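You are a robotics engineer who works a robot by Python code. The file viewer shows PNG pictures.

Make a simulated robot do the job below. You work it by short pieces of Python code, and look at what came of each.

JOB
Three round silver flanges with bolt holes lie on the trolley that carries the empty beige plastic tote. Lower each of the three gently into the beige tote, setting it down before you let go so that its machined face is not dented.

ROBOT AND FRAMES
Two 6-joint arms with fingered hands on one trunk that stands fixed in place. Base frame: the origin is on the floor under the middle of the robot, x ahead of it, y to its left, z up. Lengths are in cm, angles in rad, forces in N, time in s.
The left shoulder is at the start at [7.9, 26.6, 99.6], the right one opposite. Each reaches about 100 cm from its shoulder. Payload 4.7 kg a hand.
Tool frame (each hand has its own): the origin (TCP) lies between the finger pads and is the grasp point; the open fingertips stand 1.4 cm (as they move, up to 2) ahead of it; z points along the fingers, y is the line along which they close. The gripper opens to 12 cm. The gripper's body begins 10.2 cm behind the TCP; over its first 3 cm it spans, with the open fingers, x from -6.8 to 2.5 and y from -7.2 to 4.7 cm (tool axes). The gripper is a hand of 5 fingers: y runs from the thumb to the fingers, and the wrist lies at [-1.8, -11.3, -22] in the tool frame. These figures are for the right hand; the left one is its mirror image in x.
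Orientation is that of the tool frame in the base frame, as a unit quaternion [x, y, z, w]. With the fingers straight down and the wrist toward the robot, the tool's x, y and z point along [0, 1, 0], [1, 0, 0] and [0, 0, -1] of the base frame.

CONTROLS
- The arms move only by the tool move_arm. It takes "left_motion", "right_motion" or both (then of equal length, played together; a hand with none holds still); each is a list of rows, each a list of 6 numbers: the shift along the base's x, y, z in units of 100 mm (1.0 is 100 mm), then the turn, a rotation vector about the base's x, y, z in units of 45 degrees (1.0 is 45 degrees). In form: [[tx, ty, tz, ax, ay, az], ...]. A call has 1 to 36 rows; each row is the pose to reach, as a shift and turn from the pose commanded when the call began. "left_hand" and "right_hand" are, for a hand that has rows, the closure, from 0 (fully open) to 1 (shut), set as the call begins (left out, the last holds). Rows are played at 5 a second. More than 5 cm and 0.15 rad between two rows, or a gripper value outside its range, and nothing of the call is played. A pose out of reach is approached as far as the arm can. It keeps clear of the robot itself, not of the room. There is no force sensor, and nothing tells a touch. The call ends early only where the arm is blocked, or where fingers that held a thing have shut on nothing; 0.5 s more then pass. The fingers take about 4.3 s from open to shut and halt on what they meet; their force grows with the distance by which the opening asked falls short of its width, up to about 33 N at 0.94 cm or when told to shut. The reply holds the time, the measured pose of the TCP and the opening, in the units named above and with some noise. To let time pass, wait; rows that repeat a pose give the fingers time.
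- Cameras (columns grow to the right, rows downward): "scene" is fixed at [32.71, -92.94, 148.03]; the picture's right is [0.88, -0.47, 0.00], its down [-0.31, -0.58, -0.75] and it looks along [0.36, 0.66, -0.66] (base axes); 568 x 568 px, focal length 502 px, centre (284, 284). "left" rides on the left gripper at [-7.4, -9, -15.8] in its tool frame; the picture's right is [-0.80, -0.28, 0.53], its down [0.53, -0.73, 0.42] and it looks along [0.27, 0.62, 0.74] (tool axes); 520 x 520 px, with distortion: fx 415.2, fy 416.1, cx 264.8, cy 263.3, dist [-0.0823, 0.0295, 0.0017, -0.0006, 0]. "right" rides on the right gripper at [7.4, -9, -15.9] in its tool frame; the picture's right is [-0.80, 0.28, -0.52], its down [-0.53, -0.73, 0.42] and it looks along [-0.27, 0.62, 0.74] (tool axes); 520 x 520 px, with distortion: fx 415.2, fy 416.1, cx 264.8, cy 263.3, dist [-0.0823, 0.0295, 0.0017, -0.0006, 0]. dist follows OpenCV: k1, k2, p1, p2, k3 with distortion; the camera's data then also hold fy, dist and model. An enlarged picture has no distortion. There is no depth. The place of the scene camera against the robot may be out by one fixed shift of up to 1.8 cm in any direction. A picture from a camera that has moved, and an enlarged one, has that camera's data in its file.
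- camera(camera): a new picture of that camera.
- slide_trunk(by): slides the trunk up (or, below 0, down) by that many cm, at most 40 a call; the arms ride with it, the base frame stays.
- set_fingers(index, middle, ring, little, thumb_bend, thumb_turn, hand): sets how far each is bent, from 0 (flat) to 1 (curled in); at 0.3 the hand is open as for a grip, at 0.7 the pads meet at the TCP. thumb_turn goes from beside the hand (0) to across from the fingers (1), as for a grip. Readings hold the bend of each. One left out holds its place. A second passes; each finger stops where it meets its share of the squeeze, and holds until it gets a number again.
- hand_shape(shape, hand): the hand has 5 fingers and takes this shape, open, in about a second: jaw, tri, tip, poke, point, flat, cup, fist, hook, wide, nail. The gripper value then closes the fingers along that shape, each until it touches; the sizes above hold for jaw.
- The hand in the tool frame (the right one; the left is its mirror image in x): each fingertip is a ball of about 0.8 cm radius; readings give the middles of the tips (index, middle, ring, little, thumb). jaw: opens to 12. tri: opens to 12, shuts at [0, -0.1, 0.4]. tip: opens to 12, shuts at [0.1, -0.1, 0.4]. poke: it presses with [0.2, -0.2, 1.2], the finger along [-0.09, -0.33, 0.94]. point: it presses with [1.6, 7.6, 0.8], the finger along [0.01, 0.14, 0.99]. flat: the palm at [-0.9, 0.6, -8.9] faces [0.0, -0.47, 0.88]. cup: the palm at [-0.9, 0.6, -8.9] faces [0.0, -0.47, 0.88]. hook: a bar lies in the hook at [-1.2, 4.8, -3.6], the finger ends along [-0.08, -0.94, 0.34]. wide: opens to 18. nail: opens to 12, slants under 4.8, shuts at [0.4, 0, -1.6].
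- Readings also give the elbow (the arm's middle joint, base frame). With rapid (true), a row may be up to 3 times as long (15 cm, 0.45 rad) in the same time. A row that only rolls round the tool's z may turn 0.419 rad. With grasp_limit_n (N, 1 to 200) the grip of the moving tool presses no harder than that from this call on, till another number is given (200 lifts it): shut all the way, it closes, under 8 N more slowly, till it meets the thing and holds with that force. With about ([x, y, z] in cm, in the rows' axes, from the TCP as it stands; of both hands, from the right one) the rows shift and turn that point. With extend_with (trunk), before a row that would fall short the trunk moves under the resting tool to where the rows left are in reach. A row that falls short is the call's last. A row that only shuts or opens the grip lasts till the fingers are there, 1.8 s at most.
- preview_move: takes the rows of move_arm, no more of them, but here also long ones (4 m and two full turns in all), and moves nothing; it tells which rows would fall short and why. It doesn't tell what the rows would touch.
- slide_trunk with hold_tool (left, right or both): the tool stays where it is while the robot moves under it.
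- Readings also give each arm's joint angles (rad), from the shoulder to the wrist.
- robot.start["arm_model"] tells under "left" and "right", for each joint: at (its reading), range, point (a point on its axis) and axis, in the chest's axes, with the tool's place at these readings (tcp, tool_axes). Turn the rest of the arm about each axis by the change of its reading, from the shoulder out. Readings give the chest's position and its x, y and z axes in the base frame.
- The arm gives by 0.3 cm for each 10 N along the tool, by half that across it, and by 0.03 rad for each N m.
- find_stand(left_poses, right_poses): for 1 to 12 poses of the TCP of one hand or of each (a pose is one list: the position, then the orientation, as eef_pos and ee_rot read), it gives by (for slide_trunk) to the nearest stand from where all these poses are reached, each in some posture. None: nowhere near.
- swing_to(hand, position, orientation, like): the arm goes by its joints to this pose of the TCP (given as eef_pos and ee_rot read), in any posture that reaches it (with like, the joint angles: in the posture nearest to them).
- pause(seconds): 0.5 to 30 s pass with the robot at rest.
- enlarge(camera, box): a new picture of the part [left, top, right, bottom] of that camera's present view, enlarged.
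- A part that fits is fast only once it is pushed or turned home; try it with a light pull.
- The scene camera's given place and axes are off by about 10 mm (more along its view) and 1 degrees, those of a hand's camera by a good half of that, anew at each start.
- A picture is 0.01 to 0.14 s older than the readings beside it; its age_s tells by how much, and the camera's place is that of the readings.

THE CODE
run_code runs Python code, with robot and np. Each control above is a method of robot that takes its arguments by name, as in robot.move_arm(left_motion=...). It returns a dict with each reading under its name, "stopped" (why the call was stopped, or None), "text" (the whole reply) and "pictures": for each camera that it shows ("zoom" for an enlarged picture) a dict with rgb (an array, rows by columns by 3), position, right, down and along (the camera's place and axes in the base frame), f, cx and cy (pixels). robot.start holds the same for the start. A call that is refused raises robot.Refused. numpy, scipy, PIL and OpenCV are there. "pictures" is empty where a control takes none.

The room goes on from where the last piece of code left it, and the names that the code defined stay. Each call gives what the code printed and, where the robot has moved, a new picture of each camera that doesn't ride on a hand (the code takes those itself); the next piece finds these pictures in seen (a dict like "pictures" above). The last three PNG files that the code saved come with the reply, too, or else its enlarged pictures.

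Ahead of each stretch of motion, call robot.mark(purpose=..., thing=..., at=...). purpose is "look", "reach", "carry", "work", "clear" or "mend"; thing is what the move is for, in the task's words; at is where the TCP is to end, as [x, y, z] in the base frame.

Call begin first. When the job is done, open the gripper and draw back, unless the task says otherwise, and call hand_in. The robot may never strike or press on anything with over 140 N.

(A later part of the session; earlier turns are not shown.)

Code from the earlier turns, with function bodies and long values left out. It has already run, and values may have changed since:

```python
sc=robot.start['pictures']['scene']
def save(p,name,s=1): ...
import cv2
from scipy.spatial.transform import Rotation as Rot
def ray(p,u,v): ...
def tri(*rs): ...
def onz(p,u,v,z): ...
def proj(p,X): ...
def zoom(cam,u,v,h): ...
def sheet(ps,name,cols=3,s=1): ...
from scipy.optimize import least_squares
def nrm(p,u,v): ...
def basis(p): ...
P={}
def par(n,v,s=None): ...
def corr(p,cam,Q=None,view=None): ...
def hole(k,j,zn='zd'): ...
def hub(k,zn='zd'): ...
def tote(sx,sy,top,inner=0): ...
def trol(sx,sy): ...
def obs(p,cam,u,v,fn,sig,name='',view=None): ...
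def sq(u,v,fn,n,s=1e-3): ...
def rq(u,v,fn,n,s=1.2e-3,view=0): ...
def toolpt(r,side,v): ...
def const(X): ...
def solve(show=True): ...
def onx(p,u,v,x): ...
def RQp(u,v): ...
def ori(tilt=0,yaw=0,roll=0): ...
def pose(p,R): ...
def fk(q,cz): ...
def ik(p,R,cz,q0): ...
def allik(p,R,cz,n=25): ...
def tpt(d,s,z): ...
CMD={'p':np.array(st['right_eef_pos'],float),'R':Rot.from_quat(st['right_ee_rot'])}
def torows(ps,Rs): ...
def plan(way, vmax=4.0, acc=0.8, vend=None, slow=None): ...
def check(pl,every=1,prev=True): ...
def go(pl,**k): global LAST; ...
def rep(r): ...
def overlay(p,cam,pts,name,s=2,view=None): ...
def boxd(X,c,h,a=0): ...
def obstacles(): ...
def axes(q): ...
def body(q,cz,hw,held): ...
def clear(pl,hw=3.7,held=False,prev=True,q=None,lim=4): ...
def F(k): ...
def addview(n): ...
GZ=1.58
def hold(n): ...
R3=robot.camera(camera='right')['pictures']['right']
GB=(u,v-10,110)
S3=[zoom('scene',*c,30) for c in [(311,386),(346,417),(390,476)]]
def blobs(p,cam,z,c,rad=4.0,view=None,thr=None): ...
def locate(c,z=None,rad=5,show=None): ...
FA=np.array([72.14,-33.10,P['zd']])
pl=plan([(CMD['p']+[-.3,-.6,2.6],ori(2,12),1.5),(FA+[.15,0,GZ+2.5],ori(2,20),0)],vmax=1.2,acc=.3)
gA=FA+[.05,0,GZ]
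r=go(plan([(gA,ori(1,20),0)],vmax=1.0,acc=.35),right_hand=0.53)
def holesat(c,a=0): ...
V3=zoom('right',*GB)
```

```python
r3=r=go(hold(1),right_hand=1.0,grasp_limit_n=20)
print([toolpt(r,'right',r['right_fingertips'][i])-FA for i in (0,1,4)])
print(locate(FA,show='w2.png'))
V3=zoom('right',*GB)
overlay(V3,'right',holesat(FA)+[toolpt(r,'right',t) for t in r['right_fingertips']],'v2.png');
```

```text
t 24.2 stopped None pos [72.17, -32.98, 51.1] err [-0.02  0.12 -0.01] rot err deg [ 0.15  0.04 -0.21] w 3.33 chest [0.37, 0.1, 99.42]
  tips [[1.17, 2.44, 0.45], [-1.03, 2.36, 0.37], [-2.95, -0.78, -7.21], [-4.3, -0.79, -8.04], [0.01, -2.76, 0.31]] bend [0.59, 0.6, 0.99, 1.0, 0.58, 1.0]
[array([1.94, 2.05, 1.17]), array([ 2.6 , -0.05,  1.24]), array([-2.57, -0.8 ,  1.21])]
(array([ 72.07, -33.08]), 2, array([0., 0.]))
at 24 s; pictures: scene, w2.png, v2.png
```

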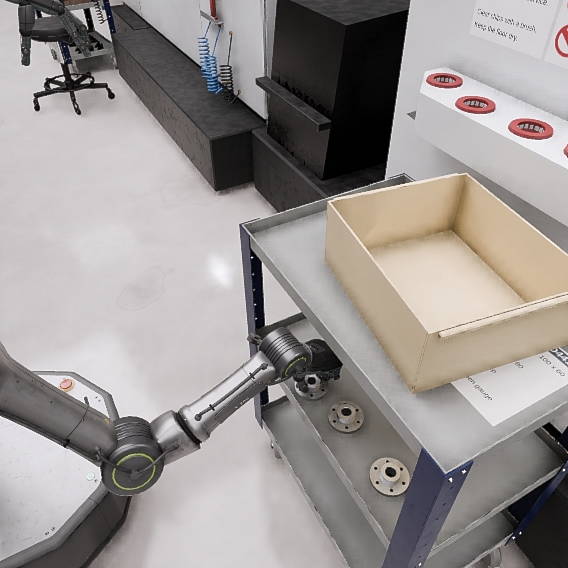

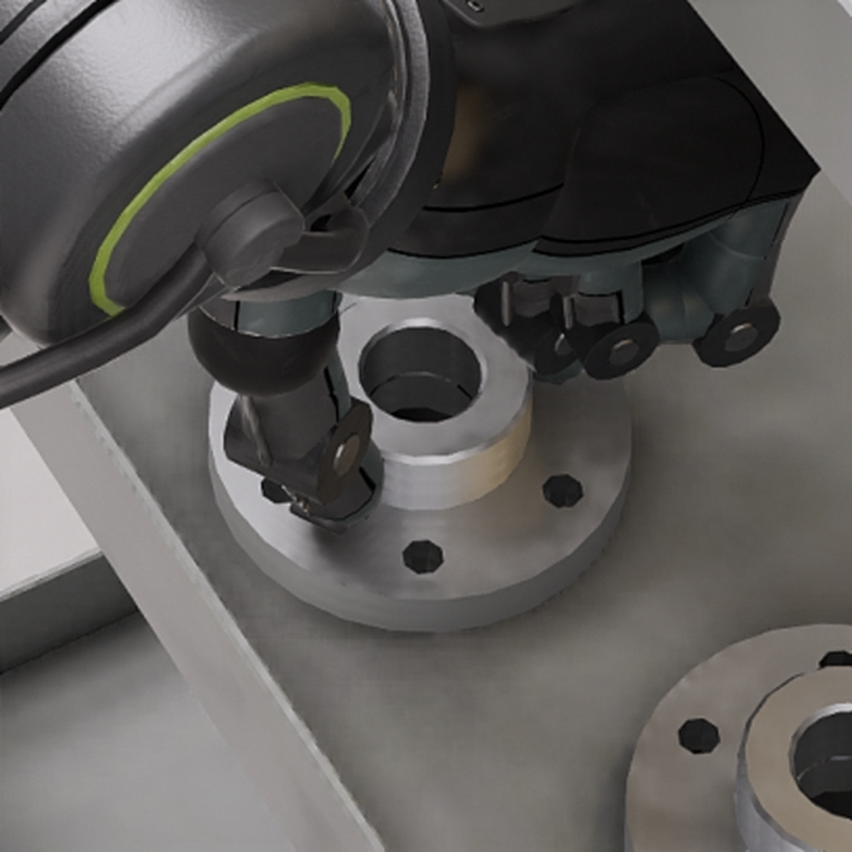

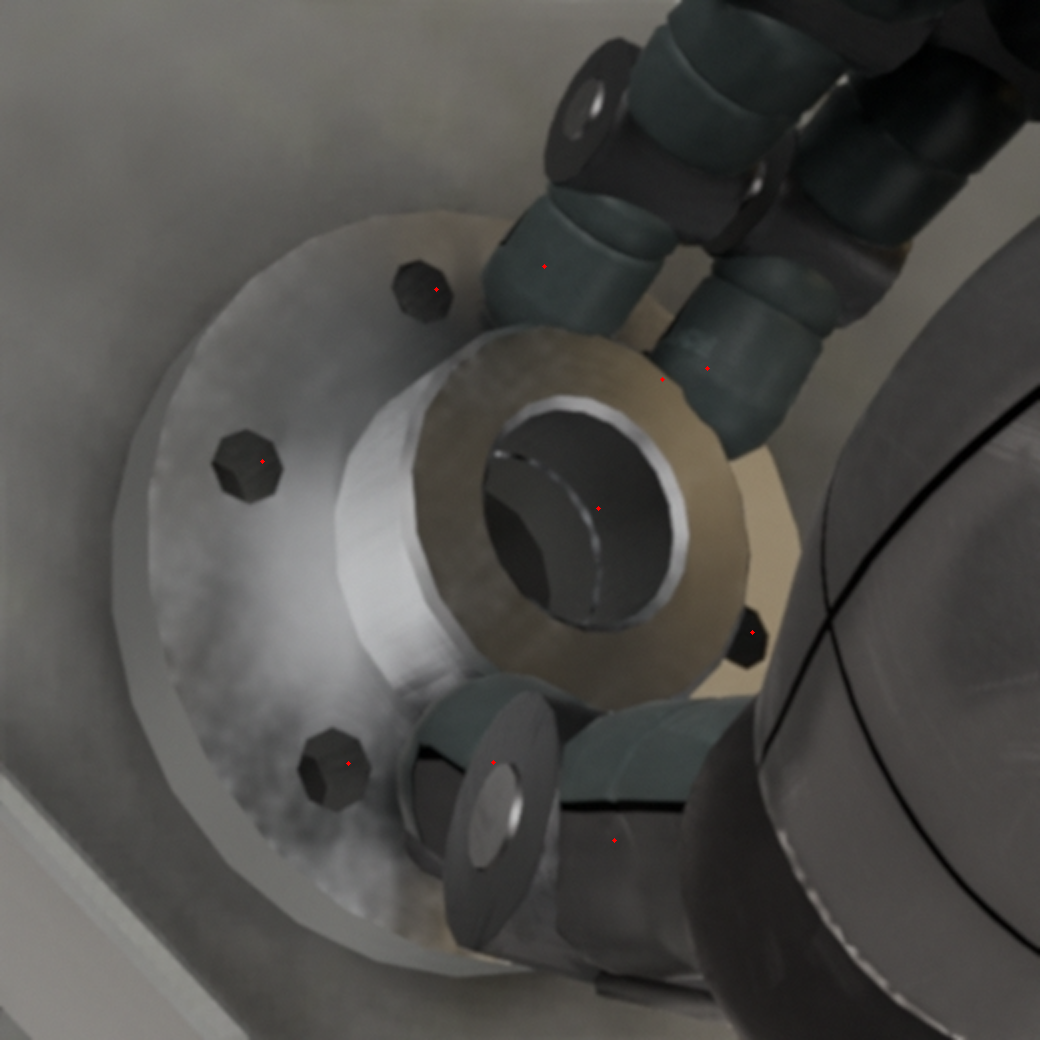

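```python
zt=P['tz0']+P['tf']+1.0+GZ
TA_=tpt(13,11,zt)
robot.mark(purpose='carry',thing='first flange into the beige tote',at=TA_.round(1).tolist())
pl=plan([(CMD['p']+[0,0,1.5],ori(1,20),1),(CMD['p']+[-.4,0,5.0],ori(4,17),0)],vmax=1.2,acc=.3)
clear(pl,hw=1.9,held=True,prev=False)
r=go(pl)
V4=zoom('right',*GB);sheet([V3,V4],'v2.png',2,1.5)
```

```text
rows 9 | q2 max 0.41 elbow 1.44..1.59 pitch min -1.31 max step 0.03
   flange-midrim 1.7@5; thumb-midrim 1.7@0; wrist-toptray 2.9@8; wrist-toprim 2.9@8
t 26.4 stopped None pos [71.85, -33.15, 56.12] err [ 0.06 -0.05  0.01] rot err deg [0.04 0.07 0.18] w 3.15 chest [0.38, 0.09, 99.42]
  tips [[1.17, 2.44, 0.45], [-1.03, 2.36, 0.37], [-3.01, -0.62, -7.84], [-4.37, -0.7, -8.34], [0.01, -2.76, 0.31]] bend [0.59, 0.61, 1.0, 1.0, 0.58, 1.0]
at 26 s; pictures: scene, v2.png
```

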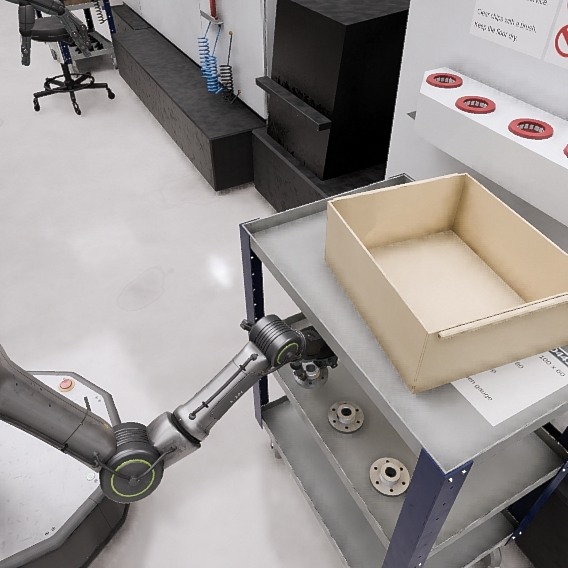

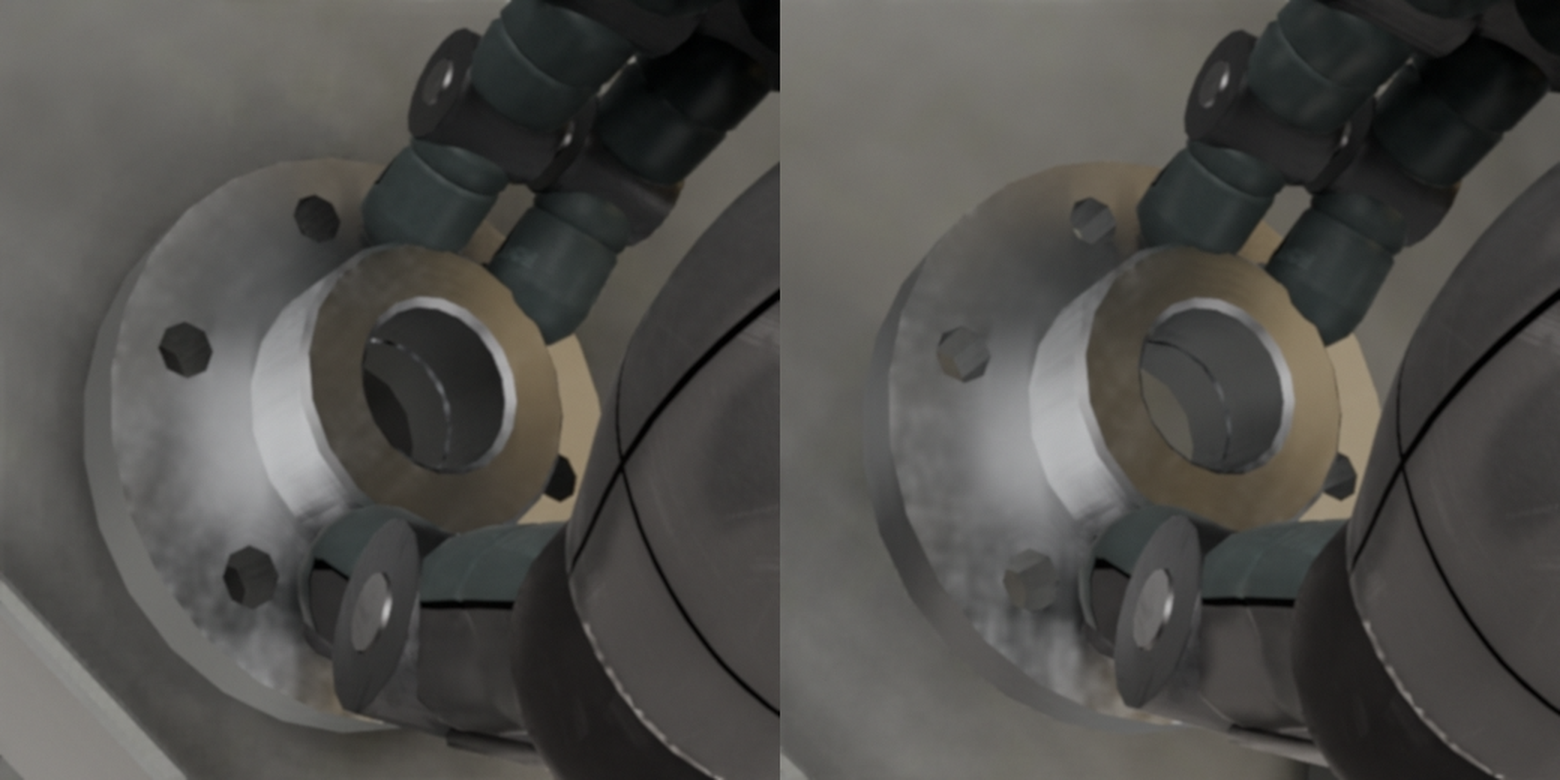

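```python
def carry(spot,y0,yl,yaw0,zend=99.5):
    top=np.r_[spot[:2],zend]
    return plan([([57,y0,57.5],ori(5,yaw0),7),([57.5,yl,82],ori(6,0),8),([61,yl,102.5],ori(7,0),11),(top+[-6,(yl-top[1])*.3,102.2-zend],ori(5,-7),4),(top,ori(4,-9),0)],vmax=3.4,acc=.6)
pl=carry(TA_,-37,-47,10)
clear(pl,hw=1.9,held=True,lim=5);check(pl,2,False)
```

```text
rows 32 | q2 max 1.28 elbow 0.94..2.18 pitch min -1.96 max step 0.12
   flange-midrim 1.2@1; flange-toteL 2.0@31; palm-toprim 2.5@12; thumb-midrim 2.6@2; palm-toptray 2.6@12; flange-toteF 2.9@25; wrist-toptray 3.2@0; wrist-toprim 3.2@0; flange-toprim 3.2@16; fingers-midrim 3.4@4; flange-toptray 3.6@15; fingers-toprim 4.1@15; thumb-toteF 4.2@24; fingers-toptray 4.3@12; cuff-toptray 4.5@0; cuff-toprim 4.5@0; fingers-toteL 4.7@31; fingers-toteF 4.8@23
   every row is in reach
right fingertips at the last pose, as now bent (base frame): [[91.5, -35.7, 99.2], [91.0, -37.8, 99.3], [87.3, -39.2, 107.2], [86.9, -40.6, 107.8], [86.3, -36.0, 99.0]]
0 [ 71.49 -33.18  56.14] q [ 0.44  0.41  1.6   0.54 -1.31 -0.13] el [ 29.22 -41.92  65.76] wr [ 59.7  -38.61  77.32] 
2 [ 69.25 -33.77  56.35] q [ 0.39  0.43  1.68  0.54 -1.33 -0.09] el [ 27.25 -42.89  65.06] wr [ 57.31 -39.    77.49] 
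4 [ 64.81 -34.94  56.77] q [ 0.3   0.46  1.84  0.54 -1.37 -0.01] el [ 23.28 -44.92  64.11] wr [ 52.57 -39.75  77.84] 
6 [ 59.08 -36.99  58.61] q [ 0.19  0.56  2.03  0.56 -1.4   0.13] el [ 18.37 -48.83  64.54] wr [ 46.43 -41.13  79.58] 
8 [ 57.14 -39.71  64.13] q [ 0.19  0.73  2.14  0.65 -1.45  0.31] el [ 18.06 -54.59  68.83] wr [ 44.15 -43.16  85.02] 
10 [ 57.26 -42.21  70.28] q [ 0.25  0.9   2.18  0.77 -1.48  0.46] el [ 19.54 -59.51  74.82] wr [ 44.04 -45.11  91.11] 
12 [ 57.4  -44.68  76.44] q [ 0.31  1.08  2.18  0.91 -1.47  0.58] el [ 20.28 -63.48  81.73] wr [ 43.98 -47.01  97.21] 
14 [ 57.87 -46.38  82.83] q [ 0.4   1.22  2.15  1.04 -1.48  0.64] el [ 21.2  -65.64  88.05] wr [ 44.29 -48.31 103.54] 
16 [ 58.76 -47.    89.38] q [ 0.54  1.28  2.09  1.14 -1.55  0.64] el [ 23.41 -65.91  92.35] wr [ 45.04 -48.79 110.01] 
18 [ 60.25 -46.87  95.83] q [ 0.73  1.25  2.    1.18 -1.69  0.6 ] el [ 27.64 -64.46  94.73] wr [ 46.43 -48.63 116.39] 
20 [ 64.37 -45.76 100.75] q [ 0.95  1.09  1.85  1.06 -1.88  0.51] el [ 35.22 -59.77  95.21] wr [ 50.54 -47.27 121.33] 
22 [ 70.45 -43.8  102.35] q [ 1.09  0.91  1.67  0.83 -1.96  0.38] el [ 41.71 -53.49  95.22] wr [ 56.73 -44.88 123.03] 
24 [ 76.74 -41.68 102.28] q [ 1.19  0.76  1.47  0.62 -1.92  0.28] el [ 45.89 -47.68  95.82] wr [ 63.2  -42.29 123.11] 
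26 [ 82.79 -39.48 101.84] q [ 1.29  0.65  1.23  0.45 -1.82  0.21] el [ 48.69 -42.48  97.64] wr [ 69.47 -39.65 122.81] 
28 [ 86.75 -37.56 100.47] q [ 1.35  0.58  1.06  0.36 -1.72  0.19] el [ 50.03 -39.07  98.92] wr [ 73.64 -37.46 121.57] 
30 [ 88.66 -36.55  99.61] q [ 1.38  0.54  0.96  0.32 -1.66  0.18] el [ 50.57 -37.39  99.76] wr [ 75.67 -36.32 120.79]
at 26 s; pictures: scene
```

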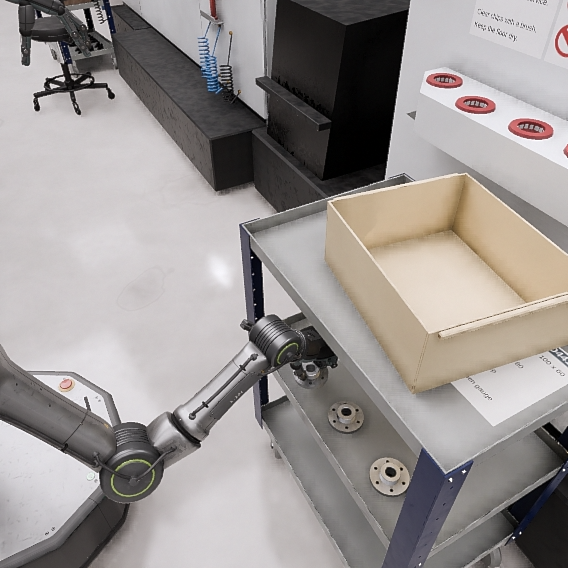

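```python
def carry(spot,y0,yl,yaw0,zend=99.5,pre=[]):
    top=np.r_[spot[:2],zend]
    return plan(pre+[([56.5,y0,59.5],ori(5,yaw0),7),([56.8,yl,82],ori(6,0),8),([61,yl,102.5],ori(7,0),11),(top+[-6,(yl-top[1])*.3,102.2-zend],ori(5,-6),4),(top,ori(4,-9),0)],vmax=3.3,acc=.55)
pl=carry(TA_,-37.5,-49,10)
clear(pl,hw=1.9,held=True,lim=4)
pv=robot.preview_move(right_motion=torows(*pl))
if 'every row is in reach' in pv['text']:
    r5=go(pl)
    R5=robot.camera(camera='right')['pictures']['right']
    TP=[tote(a,b,c,1)(P) for a in(-1,1) for b in(-1,1) for c in (0,1)]
    overlay(R5,'right',TP,'r.png')
    V5=zoom('right',*GB);sheet([V4,V5],'v2.png',2,1.5)
```

```text
rows 33 | q2 max 1.35 elbow 0.94..2.18 pitch min -1.93 max step 0.12
   flange-midrim 1.4@1; flange-toteL 2.0@32; flange-toteF 2.9@25; thumb-midrim 2.9@2; palm-toprim 3.1@12; palm-toptray 3.1@12; wrist-toptray 3.1@0; wrist-toprim 3.1@0; flange-toprim 3.6@16
   every row is in reach
right fingertips at the last pose, as now bent (base frame): [[91.5, -35.7, 99.2], [91.0, -37.8, 99.3], [87.3, -39.2, 107.2], [86.9, -40.6, 107.8], [86.3, -36.0, 99.0]]
t 33.5 stopped None pos [89.02, -36.42, 99.56] err [ 0.11 -0.    0.06] rot err deg [-0.08  0.02 -0.17] w 3.12 chest [0.43, 0.06, 99.37]
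  tips [[1.0, 2.39, 0.51], [-1.03, 2.36, 0.37], [-3.01, -0.62, -7.84], [-4.37, -0.7, -8.34], [-0.02, -2.65, 0.48]] bend [0.6, 0.61, 1.0, 1.0, 0.59, 1.0]
at 33 s; pictures: scene, r.png, v2.png
```

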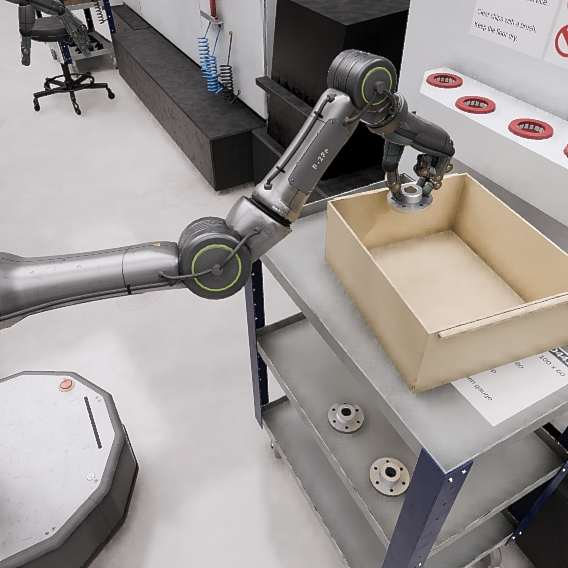

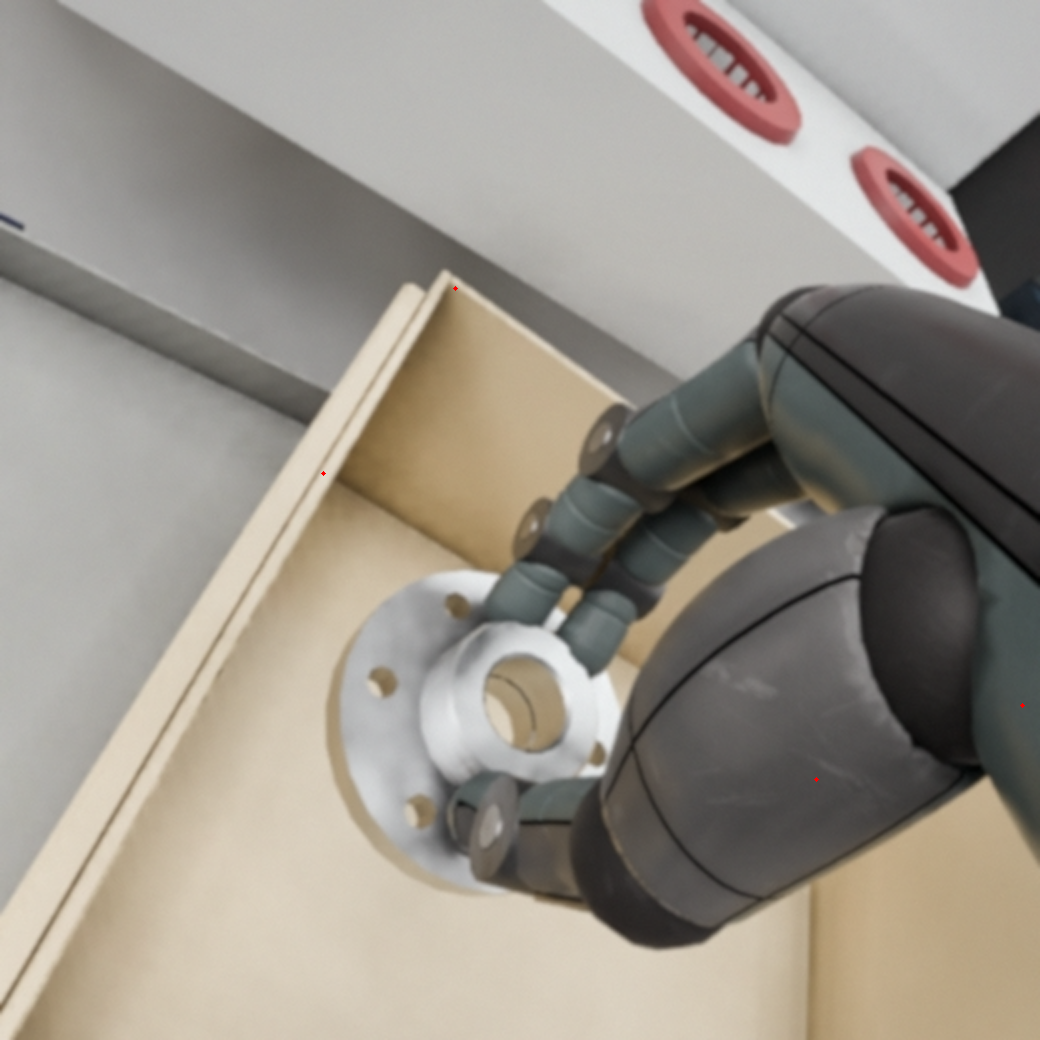

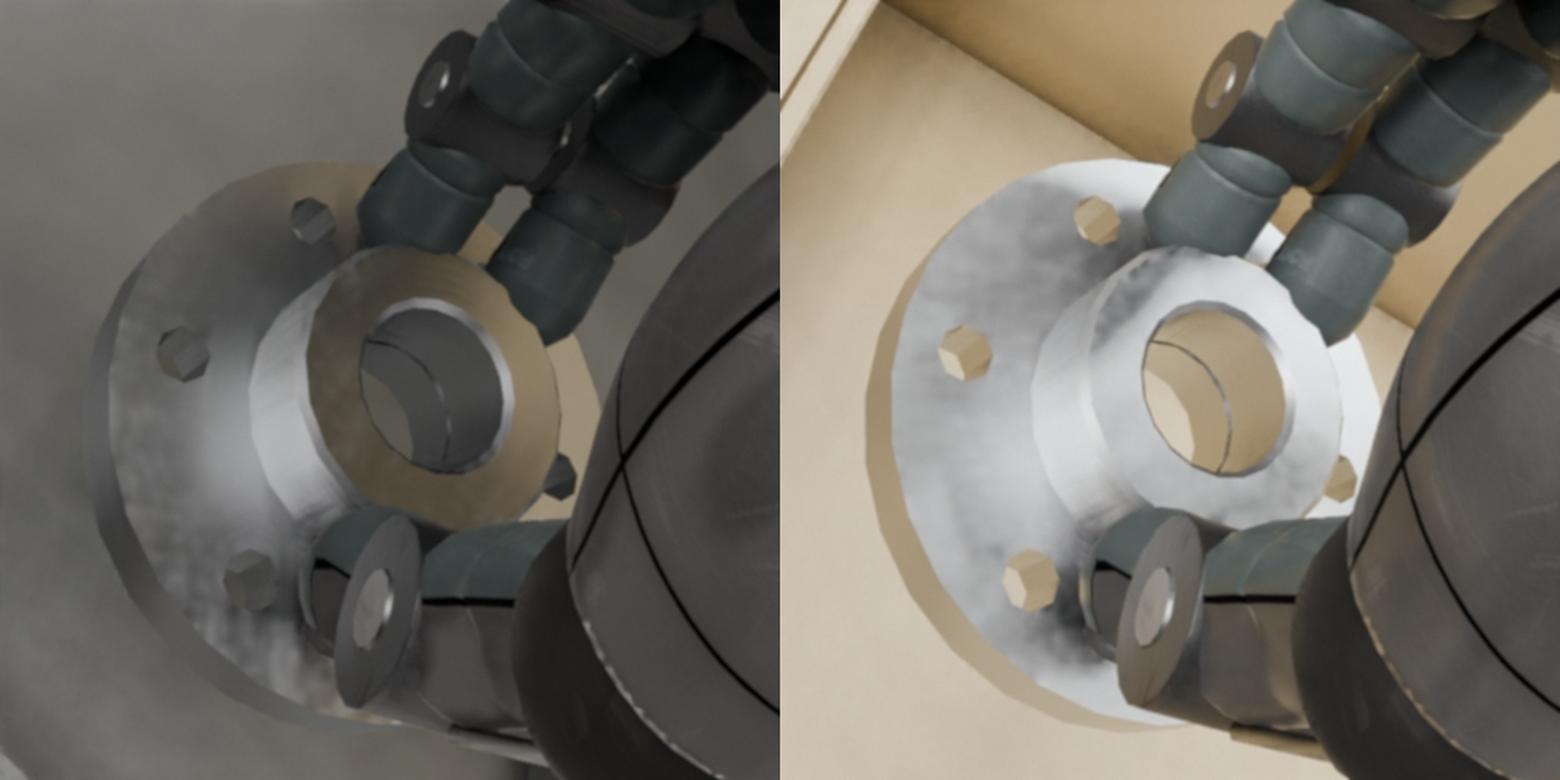

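```python
T5=[zoom('right',224,145,40),zoom('right',200,258,45),zoom('right',406,475,45)]
S5=[zoom('scene',410,195,34),zoom('scene',452,225,34),zoom('scene',415,380,34)]
sheet(T5+S5,'fl.png')
```

```text
at 33 s; pictures: fl.png
```

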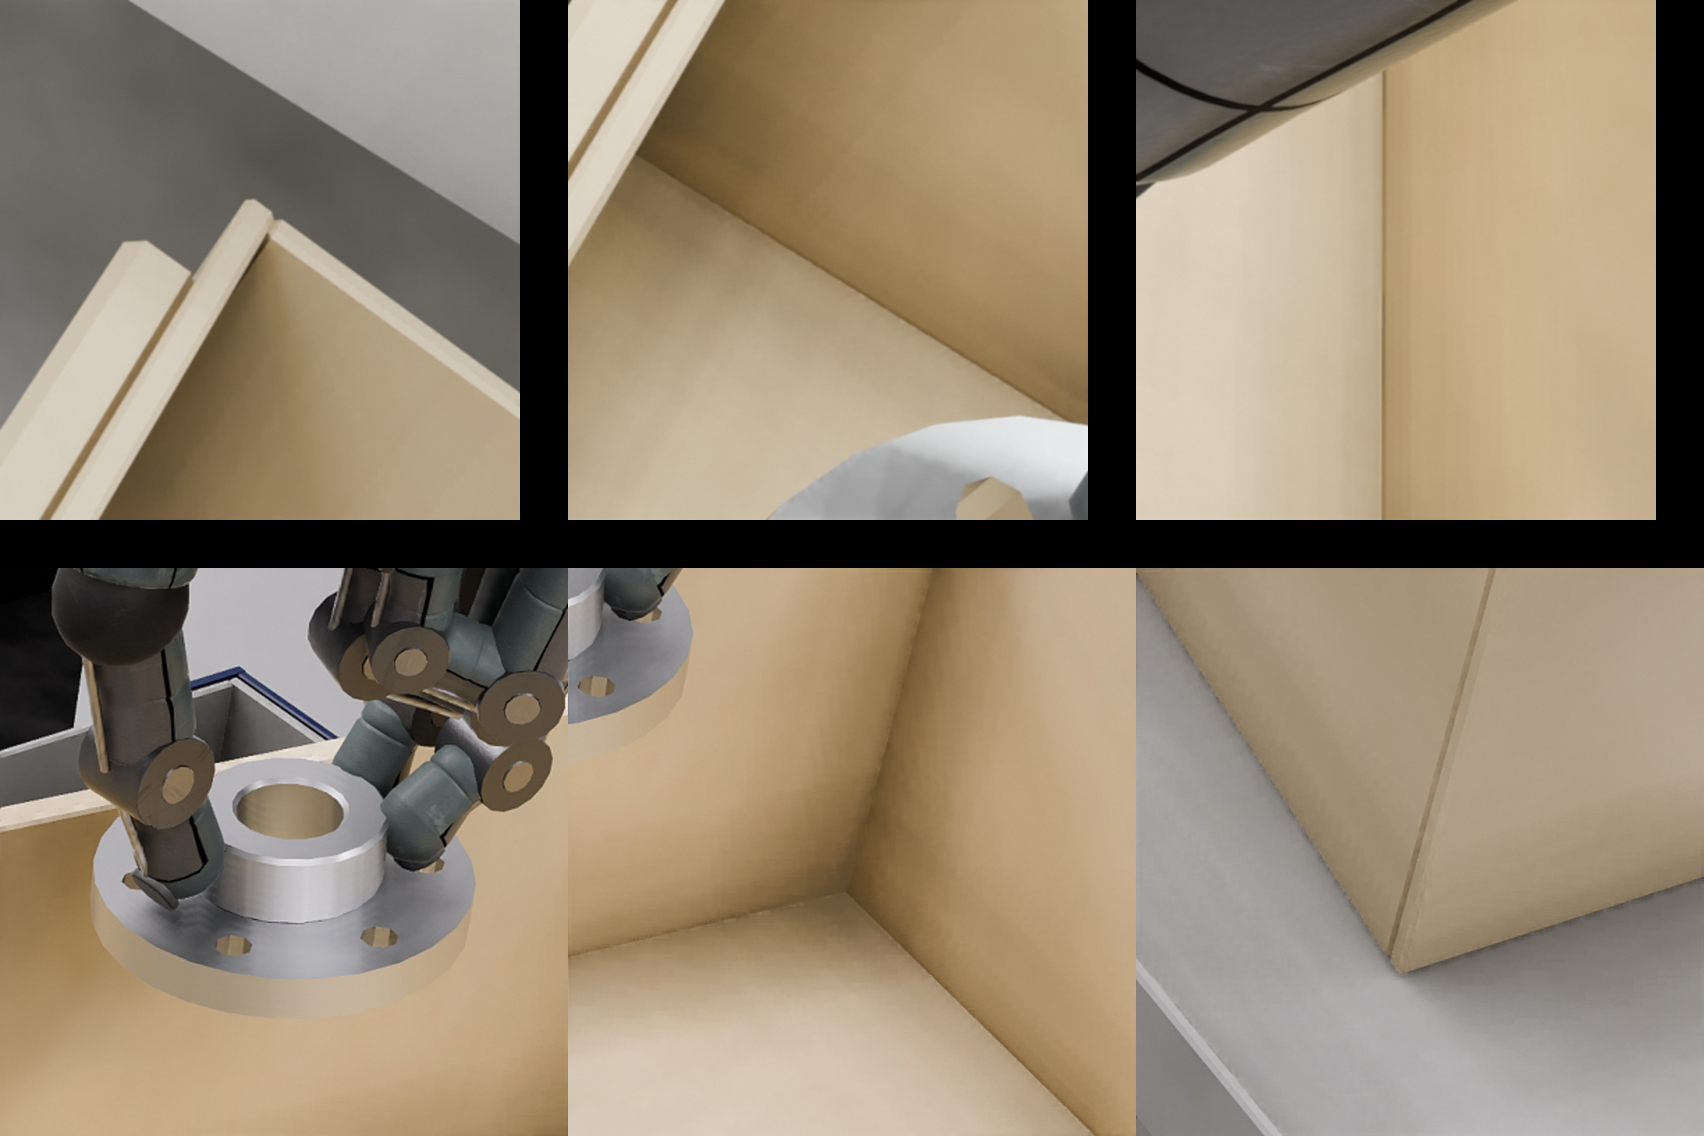

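```python
addview(5)
obs(T5[0],'right',268,234,tote(1,1,1,1),1.2e-3,'v5BLt',5)
def lineobs(p,cam,u,v,f0,f1,name,sig,view=None):
    par('vl'+name,.3);obs(p,cam,u,v,lambda Q:f0(Q)+(f1(Q)-f0(Q))*Q['vl'+name],sig,name,view)
lineobs(T5[1],'right',637-568,155,tote(1,1,0,1),tote(1,-1,0,1),'b1',1e-3,5)
lineobs(T5[1],'right',1070-568,421,tote(1,1,0,1),tote(1,-1,0,1),'b2',1e-3,5)
lineobs(T5[2],'right',1383-1136,90,tote(1,-1,0,1),tote(-1,-1,0,1),'r1',1e-3,5)
lineobs(T5[2],'right',1383-1136,510,tote(1,-1,0,1),tote(-1,-1,0,1),'r2',1e-3,5)
lineobs(T5[0],'right',518,416,tote(1,1,1,1),tote(1,-1,1,1),'bt',1.2e-3,5)
lineobs(R5,'right',22/2,1030/2,tote(1,1,1,1),tote(-1,1,1,1),'lt',3e-3,5)
obs(S5[1],'scene',847-568,892-568,tote(1,1,0,1),5e-4,'s5BLb')
lineobs(S5[1],'scene',1096-568,1134-568,tote(1,1,0,1),tote(1,-1,0,1),'sb',5e-4)
obs(S5[2],'scene',1400-1136,974-568,tote(-1,-1,0),6e-4,'s5FRb')
def heldpt(rg_,rn,X): 
    return lambda Q:toolpt(rn,'right',Rot.from_quat(rg_['right_ee_rot']).inv().apply(X(Q)-np.array(rg_['right_eef_pos'])))
obs(S5[0],'scene',290.5,808-568,heldpt(r3,r5,lambda Q:np.array([72.07,-33.08,Q['zd']+Q['hh']-.03])),1.2e-3,'s5hub')
solve()
print('floor',P['tz0']+P['tf'],'rise from shelf',P['tz0']+P['tf']-(P['zd']-1))
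```

```text
cost 20.30507934672978 216
sp0=0.663±0.216; sr0=-0.016±0.001; rp0=-0.050±0.060; rr0=-0.000±0.002; sp1=1.217±0.150; sr1=-0.006±0.002; rp1=0.056±0.062; rr1=0.003±0.002; sp2=0.353±0.151; sr2=0.007±0.002; rp2=0.026±0.132; rr2=0.007±0.002; Ax=74.526±0.090; Ay=-28.051±0.064; Aa=0.000±0.004; Bx=74.523±0.083; By=-44.036±0.062; Ba=-0.001±0.004; Cx=74.507±0.089; Cy=-60.035±0.065; Ca=-0.001±0.005; zd=49.533±0.114; rb=3.040±0.008; hh=1.573±0.030; tx=89.205±0.086; ty=-47.475±0.072; ta=-0.154±0.002; tw=14.896±0.048; tl=17.361±0.049; tz0=82.030±0.115; tz1=95.972±0.099; tt=0.319±0.042; tf=0.452±0.077; kx=87.278±0.181; ky=-44.260±0.127; ka=-0.001±0.003; kw=21.234±0.109; kl=31.336±0.102; kz=85.148±0.198
[('rBRb', array([-0.6,  2.4]))]
floor 82.48226698429717 rise from shelf 33.949350989712016
at 33 s; pictures: none, as the robot has not moved
```

```python
zfl=P['tz0']+P['tf'];zt=zfl+1.0+1.57
TA_=tpt(13,11,zt)
slow=lambda p:.18+.35*max(0,p[2]-(zt+.5))
pl=plan([(TA_+[0,0,5],ori(1,-9),3),(TA_+[0,0,-.25],ori(1,-9),0)],vmax=2.0,acc=.5,slow=slow)
clear(pl,hw=1.9,held=True,prev=False);print(pl[0][:,2])
robot.mark(purpose='carry',thing='first flange into the beige tote',at=TA_.round(1).tolist())
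r6=go(pl)
V6=zoom('right',*GB);sheet([V5,V6],'v2.png',2,1.5)
c=np.r_[TA_[:2],zfl+1];u,v=proj(corr(sc,'scene'),c)[0];S6=zoom('scene',u,v-5,34)
hp=heldpt(r3,r6,lambda Q:np.array([72.07,-33.08,Q['zd']+Q['hh']-.03]))(P);print(hp,'bottom',hp[2]-2.57)
overlay(S6,'scene',[hp],'w2.png');
```

```text
rows 18 | q2 max 0.54 elbow 0.94..1.02 pitch min -1.65 max step 0.03
   flange-toptray -0.5@17; thumb-toptray 0.7@17; fingers-toptray 0.7@17; flange-toteL 2.0@11; camera-toteL 2.8@17; palm-toteL 3.2@11; cuff-toteF 3.3@17; camera-toteF 3.5@17; forearm-toteF 3.7@17
[99.24 98.51 97.3  95.62 93.67 91.73 89.88 88.48 87.49 86.78 86.28 85.92 85.66 85.48 85.3  85.13 84.95 84.8 ]
t 37.1 stopped None pos [88.93, -36.36, 85.05] err [-0.09 -0.05  0.25] rot err deg [-0.08  0.03 -0.08] w 3.14 chest [0.4, 0.06, 99.37]
  tips [[1.0, 2.39, 0.51], [-1.03, 2.36, 0.37], [-3.01, -0.62, -7.84], [-4.37, -0.7, -8.34], [-0.02, -2.65, 0.48]] bend [0.6, 0.61, 1.0, 1.0, 0.58, 1.0]
[ 88.79 -36.4   85.03] bottom 82.45602685093169
at 37 s; pictures: scene, v2.png, w2.png
```

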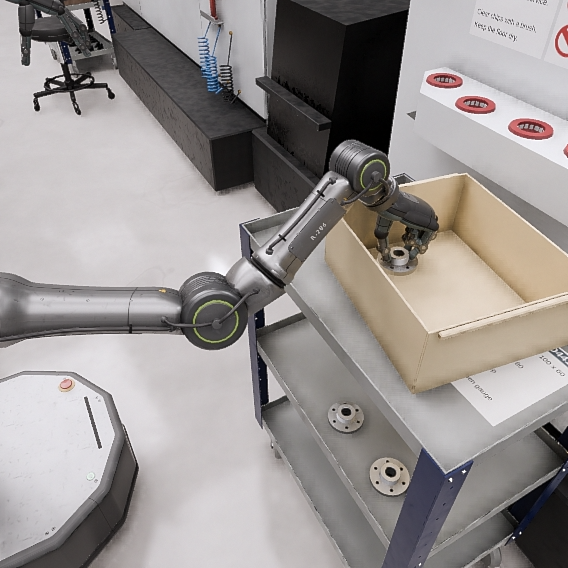

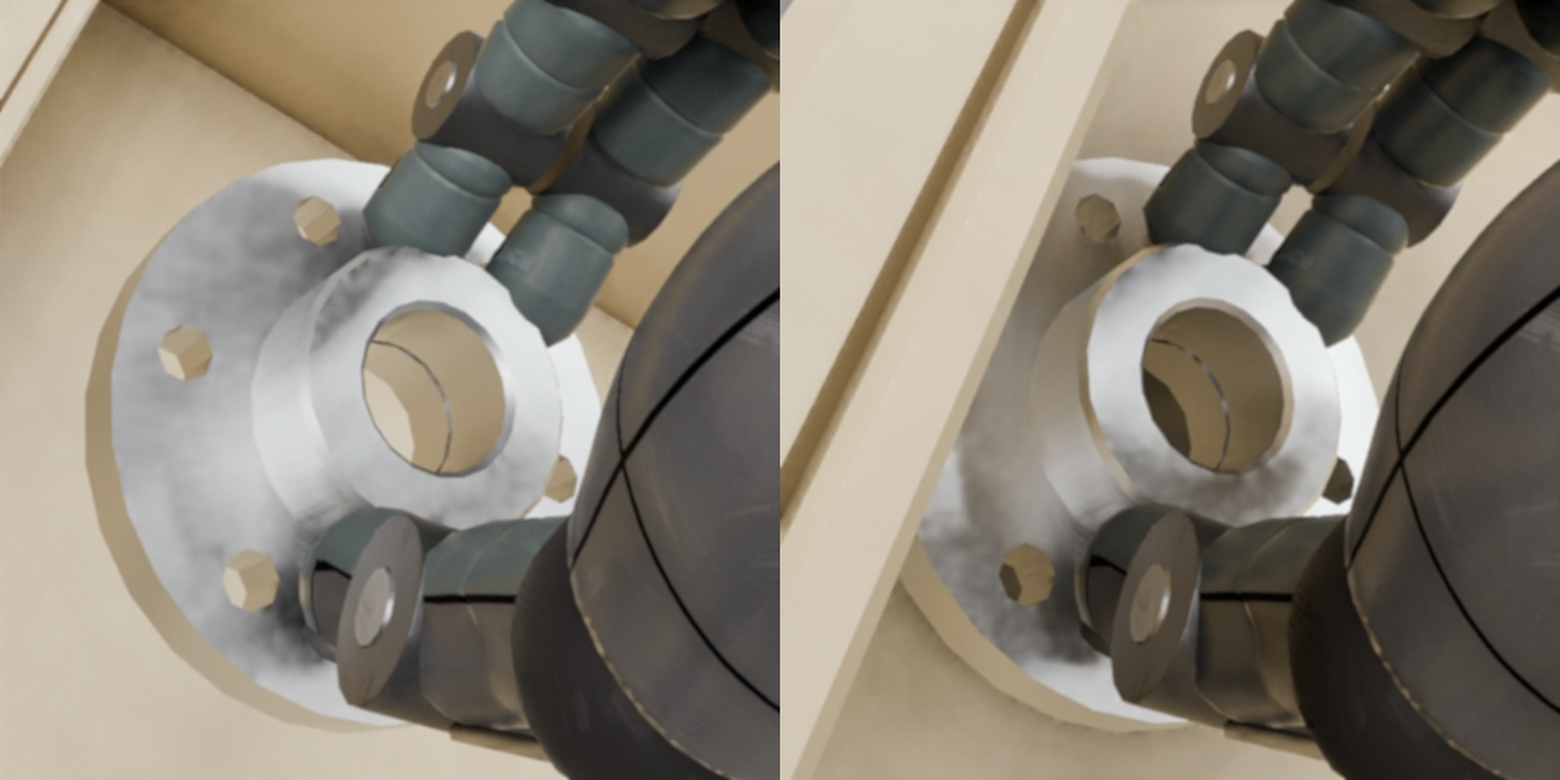

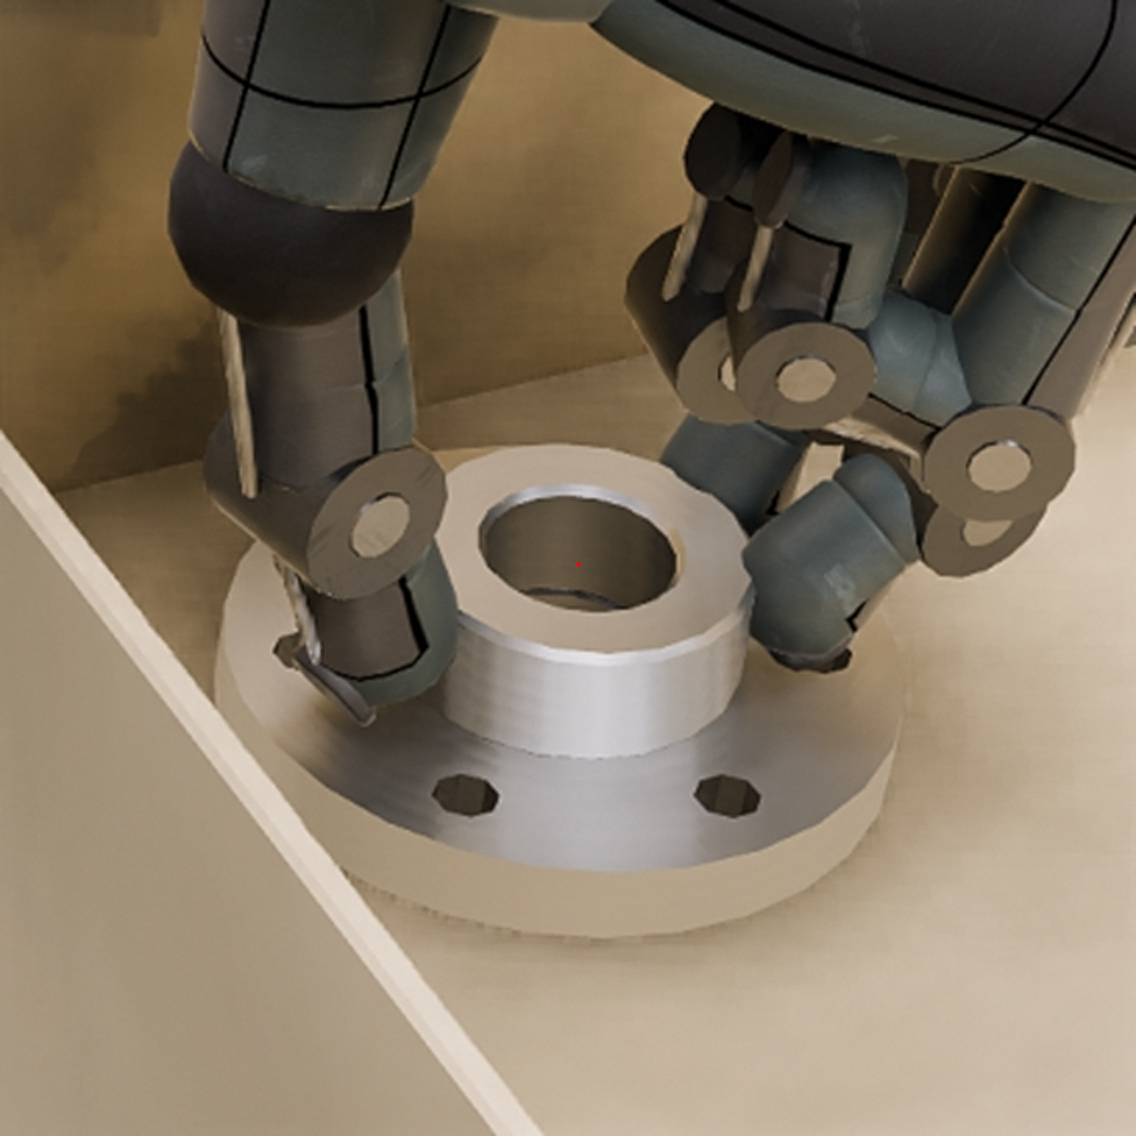

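```python
robot.mark(purpose='clear',thing='first flange',at=(TA_+[0,0,15]).round(1).tolist())
r=go(hold(1),right_hand=0.5)
S7=zoom('scene',u,v-5,34);sheet([S6,S7],'w2.png',2,1.4)
cB=locate(F('B'));print(cB,locate(F('C')))
FB=np.r_[cB[0],P['zd']]
def back(Fn,yl,yaw):
    top=np.r_[CMD['p'][:2],100.8]
    return plan([(top,ori(4,-9),5),(np.array([66,yl,101.]),ori(7,0),8),(np.array([56.5,yl,88.]),ori(6,0),8),(np.array([55.5,Fn[1],59.]),ori(6,yaw),7),(Fn+[-3.6,0,6.6],ori(6,yaw),3),(Fn+[0,0,4.2],ori(4,yaw),0)],vmax=4.2,acc=.7)
pl=back(FB,-47,0)
clear(pl,hw=3.1,lim=4.5);check(pl,2,False)
```

```text
t 38.9 stopped None pos [89.0, -36.22, 84.9] err [-0.02  0.09  0.1 ] rot err deg [-0.08  0.03 -0.08] w 6.03 chest [0.41, 0.06, 99.37]
  tips [[0.96, 3.81, 0.48], [-1.0, 3.86, 0.53], [-2.97, -0.82, -6.59], [-4.31, -0.98, -7.55], [-0.06, -4.0, 0.42]] bend [0.5, 0.5, 0.95, 0.97, 0.5, 1.0]
(array([ 74.52, -44.04]), 5, array([-0.,  0., -0., -0.,  0.])) (array([ 74.51, -60.03]), 6, array([ 0.04, -0.01, -0.01,  0.01,  0.01,  0.02]))
rows 30 | q2 max 1.30 elbow 0.96..2.21 pitch min -1.91 max step 0.18
   thumb-toptray 1.0@0; fingers-toptray 1.1@0; thumb-midrim 1.9@26; thumb-toteF 2.7@8; camera-toteL 3.2@0; palm-toteL 3.2@0; fingers-toteF 3.3@11; cuff-toteF 3.5@0; wrist-toptray 3.6@29; wrist-toprim 3.6@29; camera-toteF 3.8@0; fingers-toprim 3.8@15; forearm-toteF 4.0@0; palm-toprim 4.0@17; fingers-toteL 4.1@0; palm-toptray 4.1@18; fingers-midrim 4.4@23
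   every row is in reach
right fingertips at the last pose, as now bent (base frame): [[78.3, -43.1, 53.5], [78.3, -45.1, 53.5], [73.2, -47.1, 60.3], [73.0, -48.4, 61.1], [70.5, -44.1, 53.1]]
0 [ 89.02 -36.31  85.17] q [ 1.17  0.48  1.02  0.3  -1.55  0.21] el [ 49.05 -37.67  90.18] wr [ 77.13 -36.24 106.98] 
2 [ 89.02 -36.31  88.  ] q [ 1.21  0.5   1.02  0.31 -1.58  0.21] el [ 49.47 -37.67  91.9 ] wr [ 76.93 -36.21 109.7 ] 
4 [ 89.02 -36.31  93.61] q [ 1.29  0.52  0.99  0.31 -1.62  0.2 ] el [ 50.19 -37.49  95.66] wr [ 76.54 -36.15 115.08] 
6 [ 86.53 -37.47 100.49] q [ 1.34  0.58  1.07  0.36 -1.72  0.19] el [ 50.   -39.14  98.8 ] wr [ 73.45 -37.44 121.61] 
8 [ 78.96 -40.98 100.89] q [ 1.2   0.72  1.4   0.56 -1.88  0.25] el [ 46.71 -46.1   95.32] wr [ 65.52 -41.61 121.77] 
10 [ 71.35 -44.47 100.84] q [ 1.06  0.91  1.65  0.83 -1.91  0.35] el [ 41.28 -53.79  94.24] wr [ 57.61 -45.77 121.49] 
12 [ 64.11 -46.74  97.64] q [ 0.85  1.13  1.88  1.08 -1.79  0.5 ] el [ 32.76 -61.3   93.66] wr [ 50.28 -48.48 118.2 ] 
14 [ 59.08 -46.95  91.02] q [ 0.59  1.27  2.07  1.16 -1.59  0.63] el [ 24.45 -65.63  92.98] wr [ 45.39 -48.74 111.67] 
16 [ 56.5  -46.48  83.1 ] q [ 0.37  1.27  2.19  1.06 -1.45  0.69] el [ 19.69 -66.58  89.73] wr [ 42.91 -48.27 103.81] 
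18 [ 56.04 -45.65  74.78] q [ 0.24  1.1   2.21  0.87 -1.43  0.63] el [ 17.9  -64.25  81.8 ] wr [ 42.46 -47.44  95.5 ] 
20 [ 55.76 -44.8   66.45] q [ 0.14  0.91  2.17  0.69 -1.38  0.5 ] el [ 15.42 -60.03  73.85] wr [ 42.17 -46.59  87.17] 
22 [ 58.75 -44.12  59.1 ] q [ 0.13  0.71  2.01  0.55 -1.31  0.32] el [ 15.85 -54.11  67.7 ] wr [ 45.16 -45.9   79.82] 
24 [ 66.44 -44.04  56.97] q [ 0.28  0.6   1.75  0.51 -1.25  0.19] el [ 22.26 -50.06  66.75] wr [ 52.85 -45.83  77.69] 
26 [ 71.8  -44.04  55.4 ] q [ 0.4   0.55  1.55  0.49 -1.19  0.11] el [ 26.95 -47.52  67.42] wr [ 58.45 -45.83  76.28] 
28 [ 74.21 -44.04  53.94] q [ 0.45  0.52  1.42  0.48 -1.16  0.06] el [ 29.3  -46.14  68.01] wr [ 61.29 -45.83  75.08]
at 39 s; pictures: scene, w2.png
```

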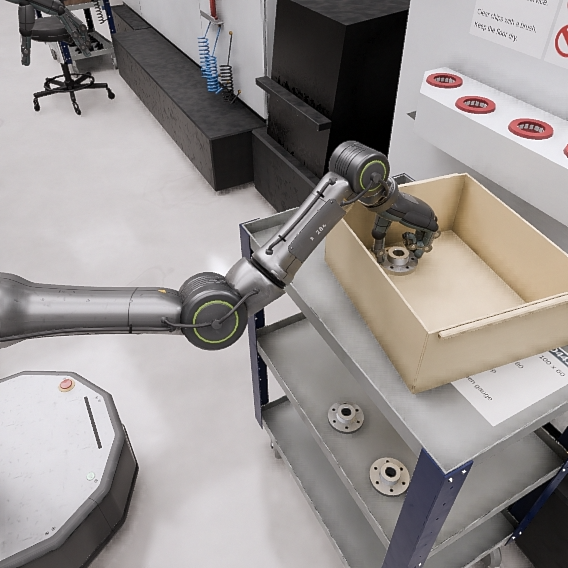

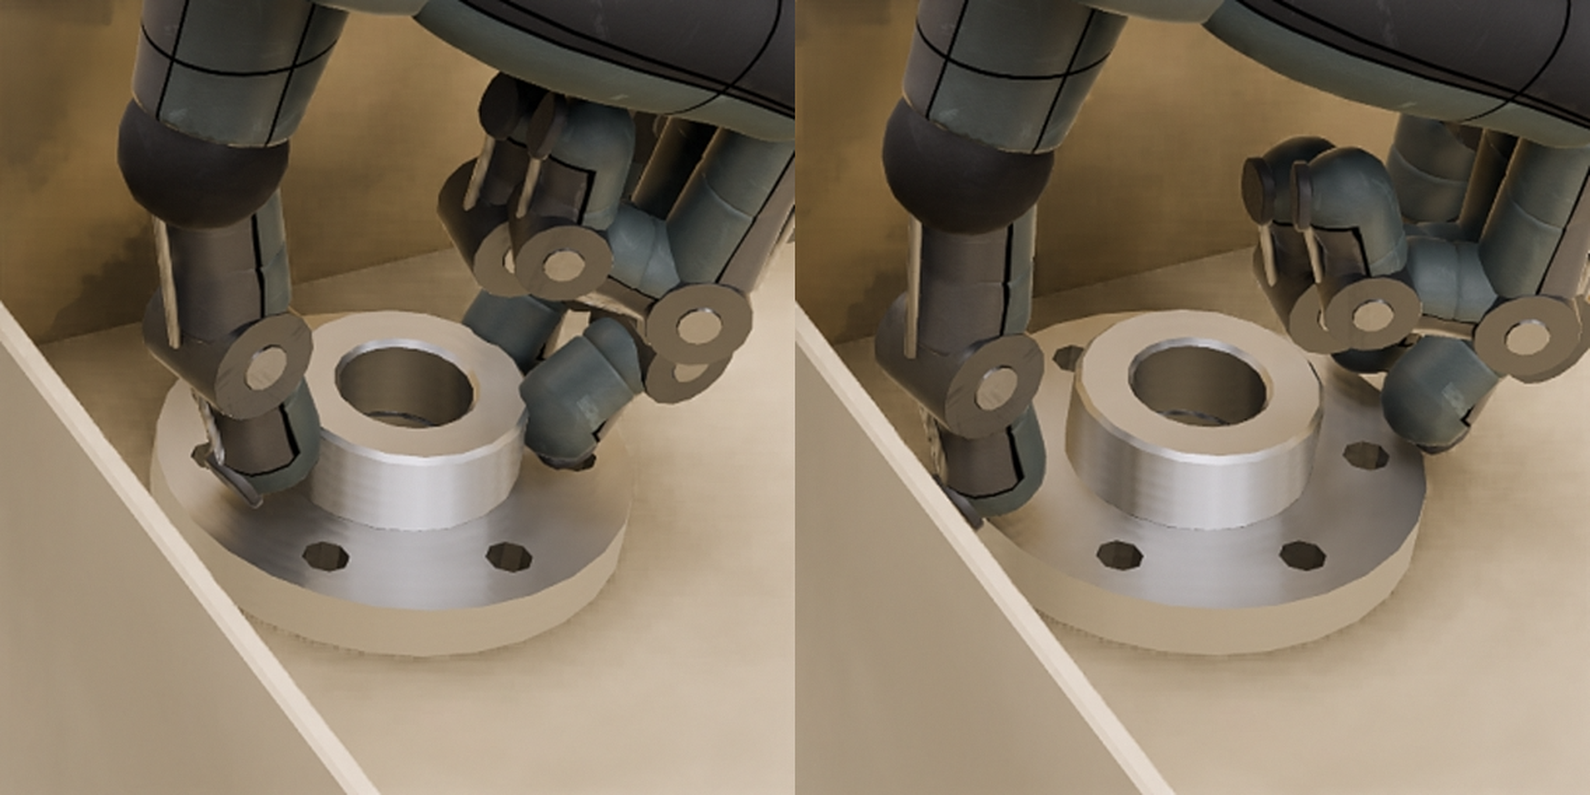

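```python
robot.mark(purpose='reach',thing='second flange (middle one)',at=(FB+[0,0,GZ]).round(1).tolist())
r=go(pl,right_hand=0.48)
cB=locate(FB,show='w2.png');print(cB)
Rn=robot.camera(camera='right')['pictures']['right']
overlay(Rn,'right',holesat(FB)+[toolpt(r,'right',t) for t in r['right_fingertips']],'r.png');
```

```text
t 45.4 stopped None pos [74.44, -43.95, 53.54] err [-0.08  0.09 -0.19] rot err deg [ 0.15 -0.05  0.25] w 6.19 chest [0.24, 0.02, 99.4]
  tips [[1.0, 3.94, 0.58], [-0.97, 4.0, 0.45], [-2.97, -0.82, -6.59], [-4.37, -1.02, -7.44], [-0.06, -4.0, 0.42]] bend [0.49, 0.49, 0.95, 0.96, 0.5, 1.0]
(array([ 74.52, -44.04]), 3, array([-0., -0.,  0.]))
at 45 s; pictures: scene, w2.png, r.png
```

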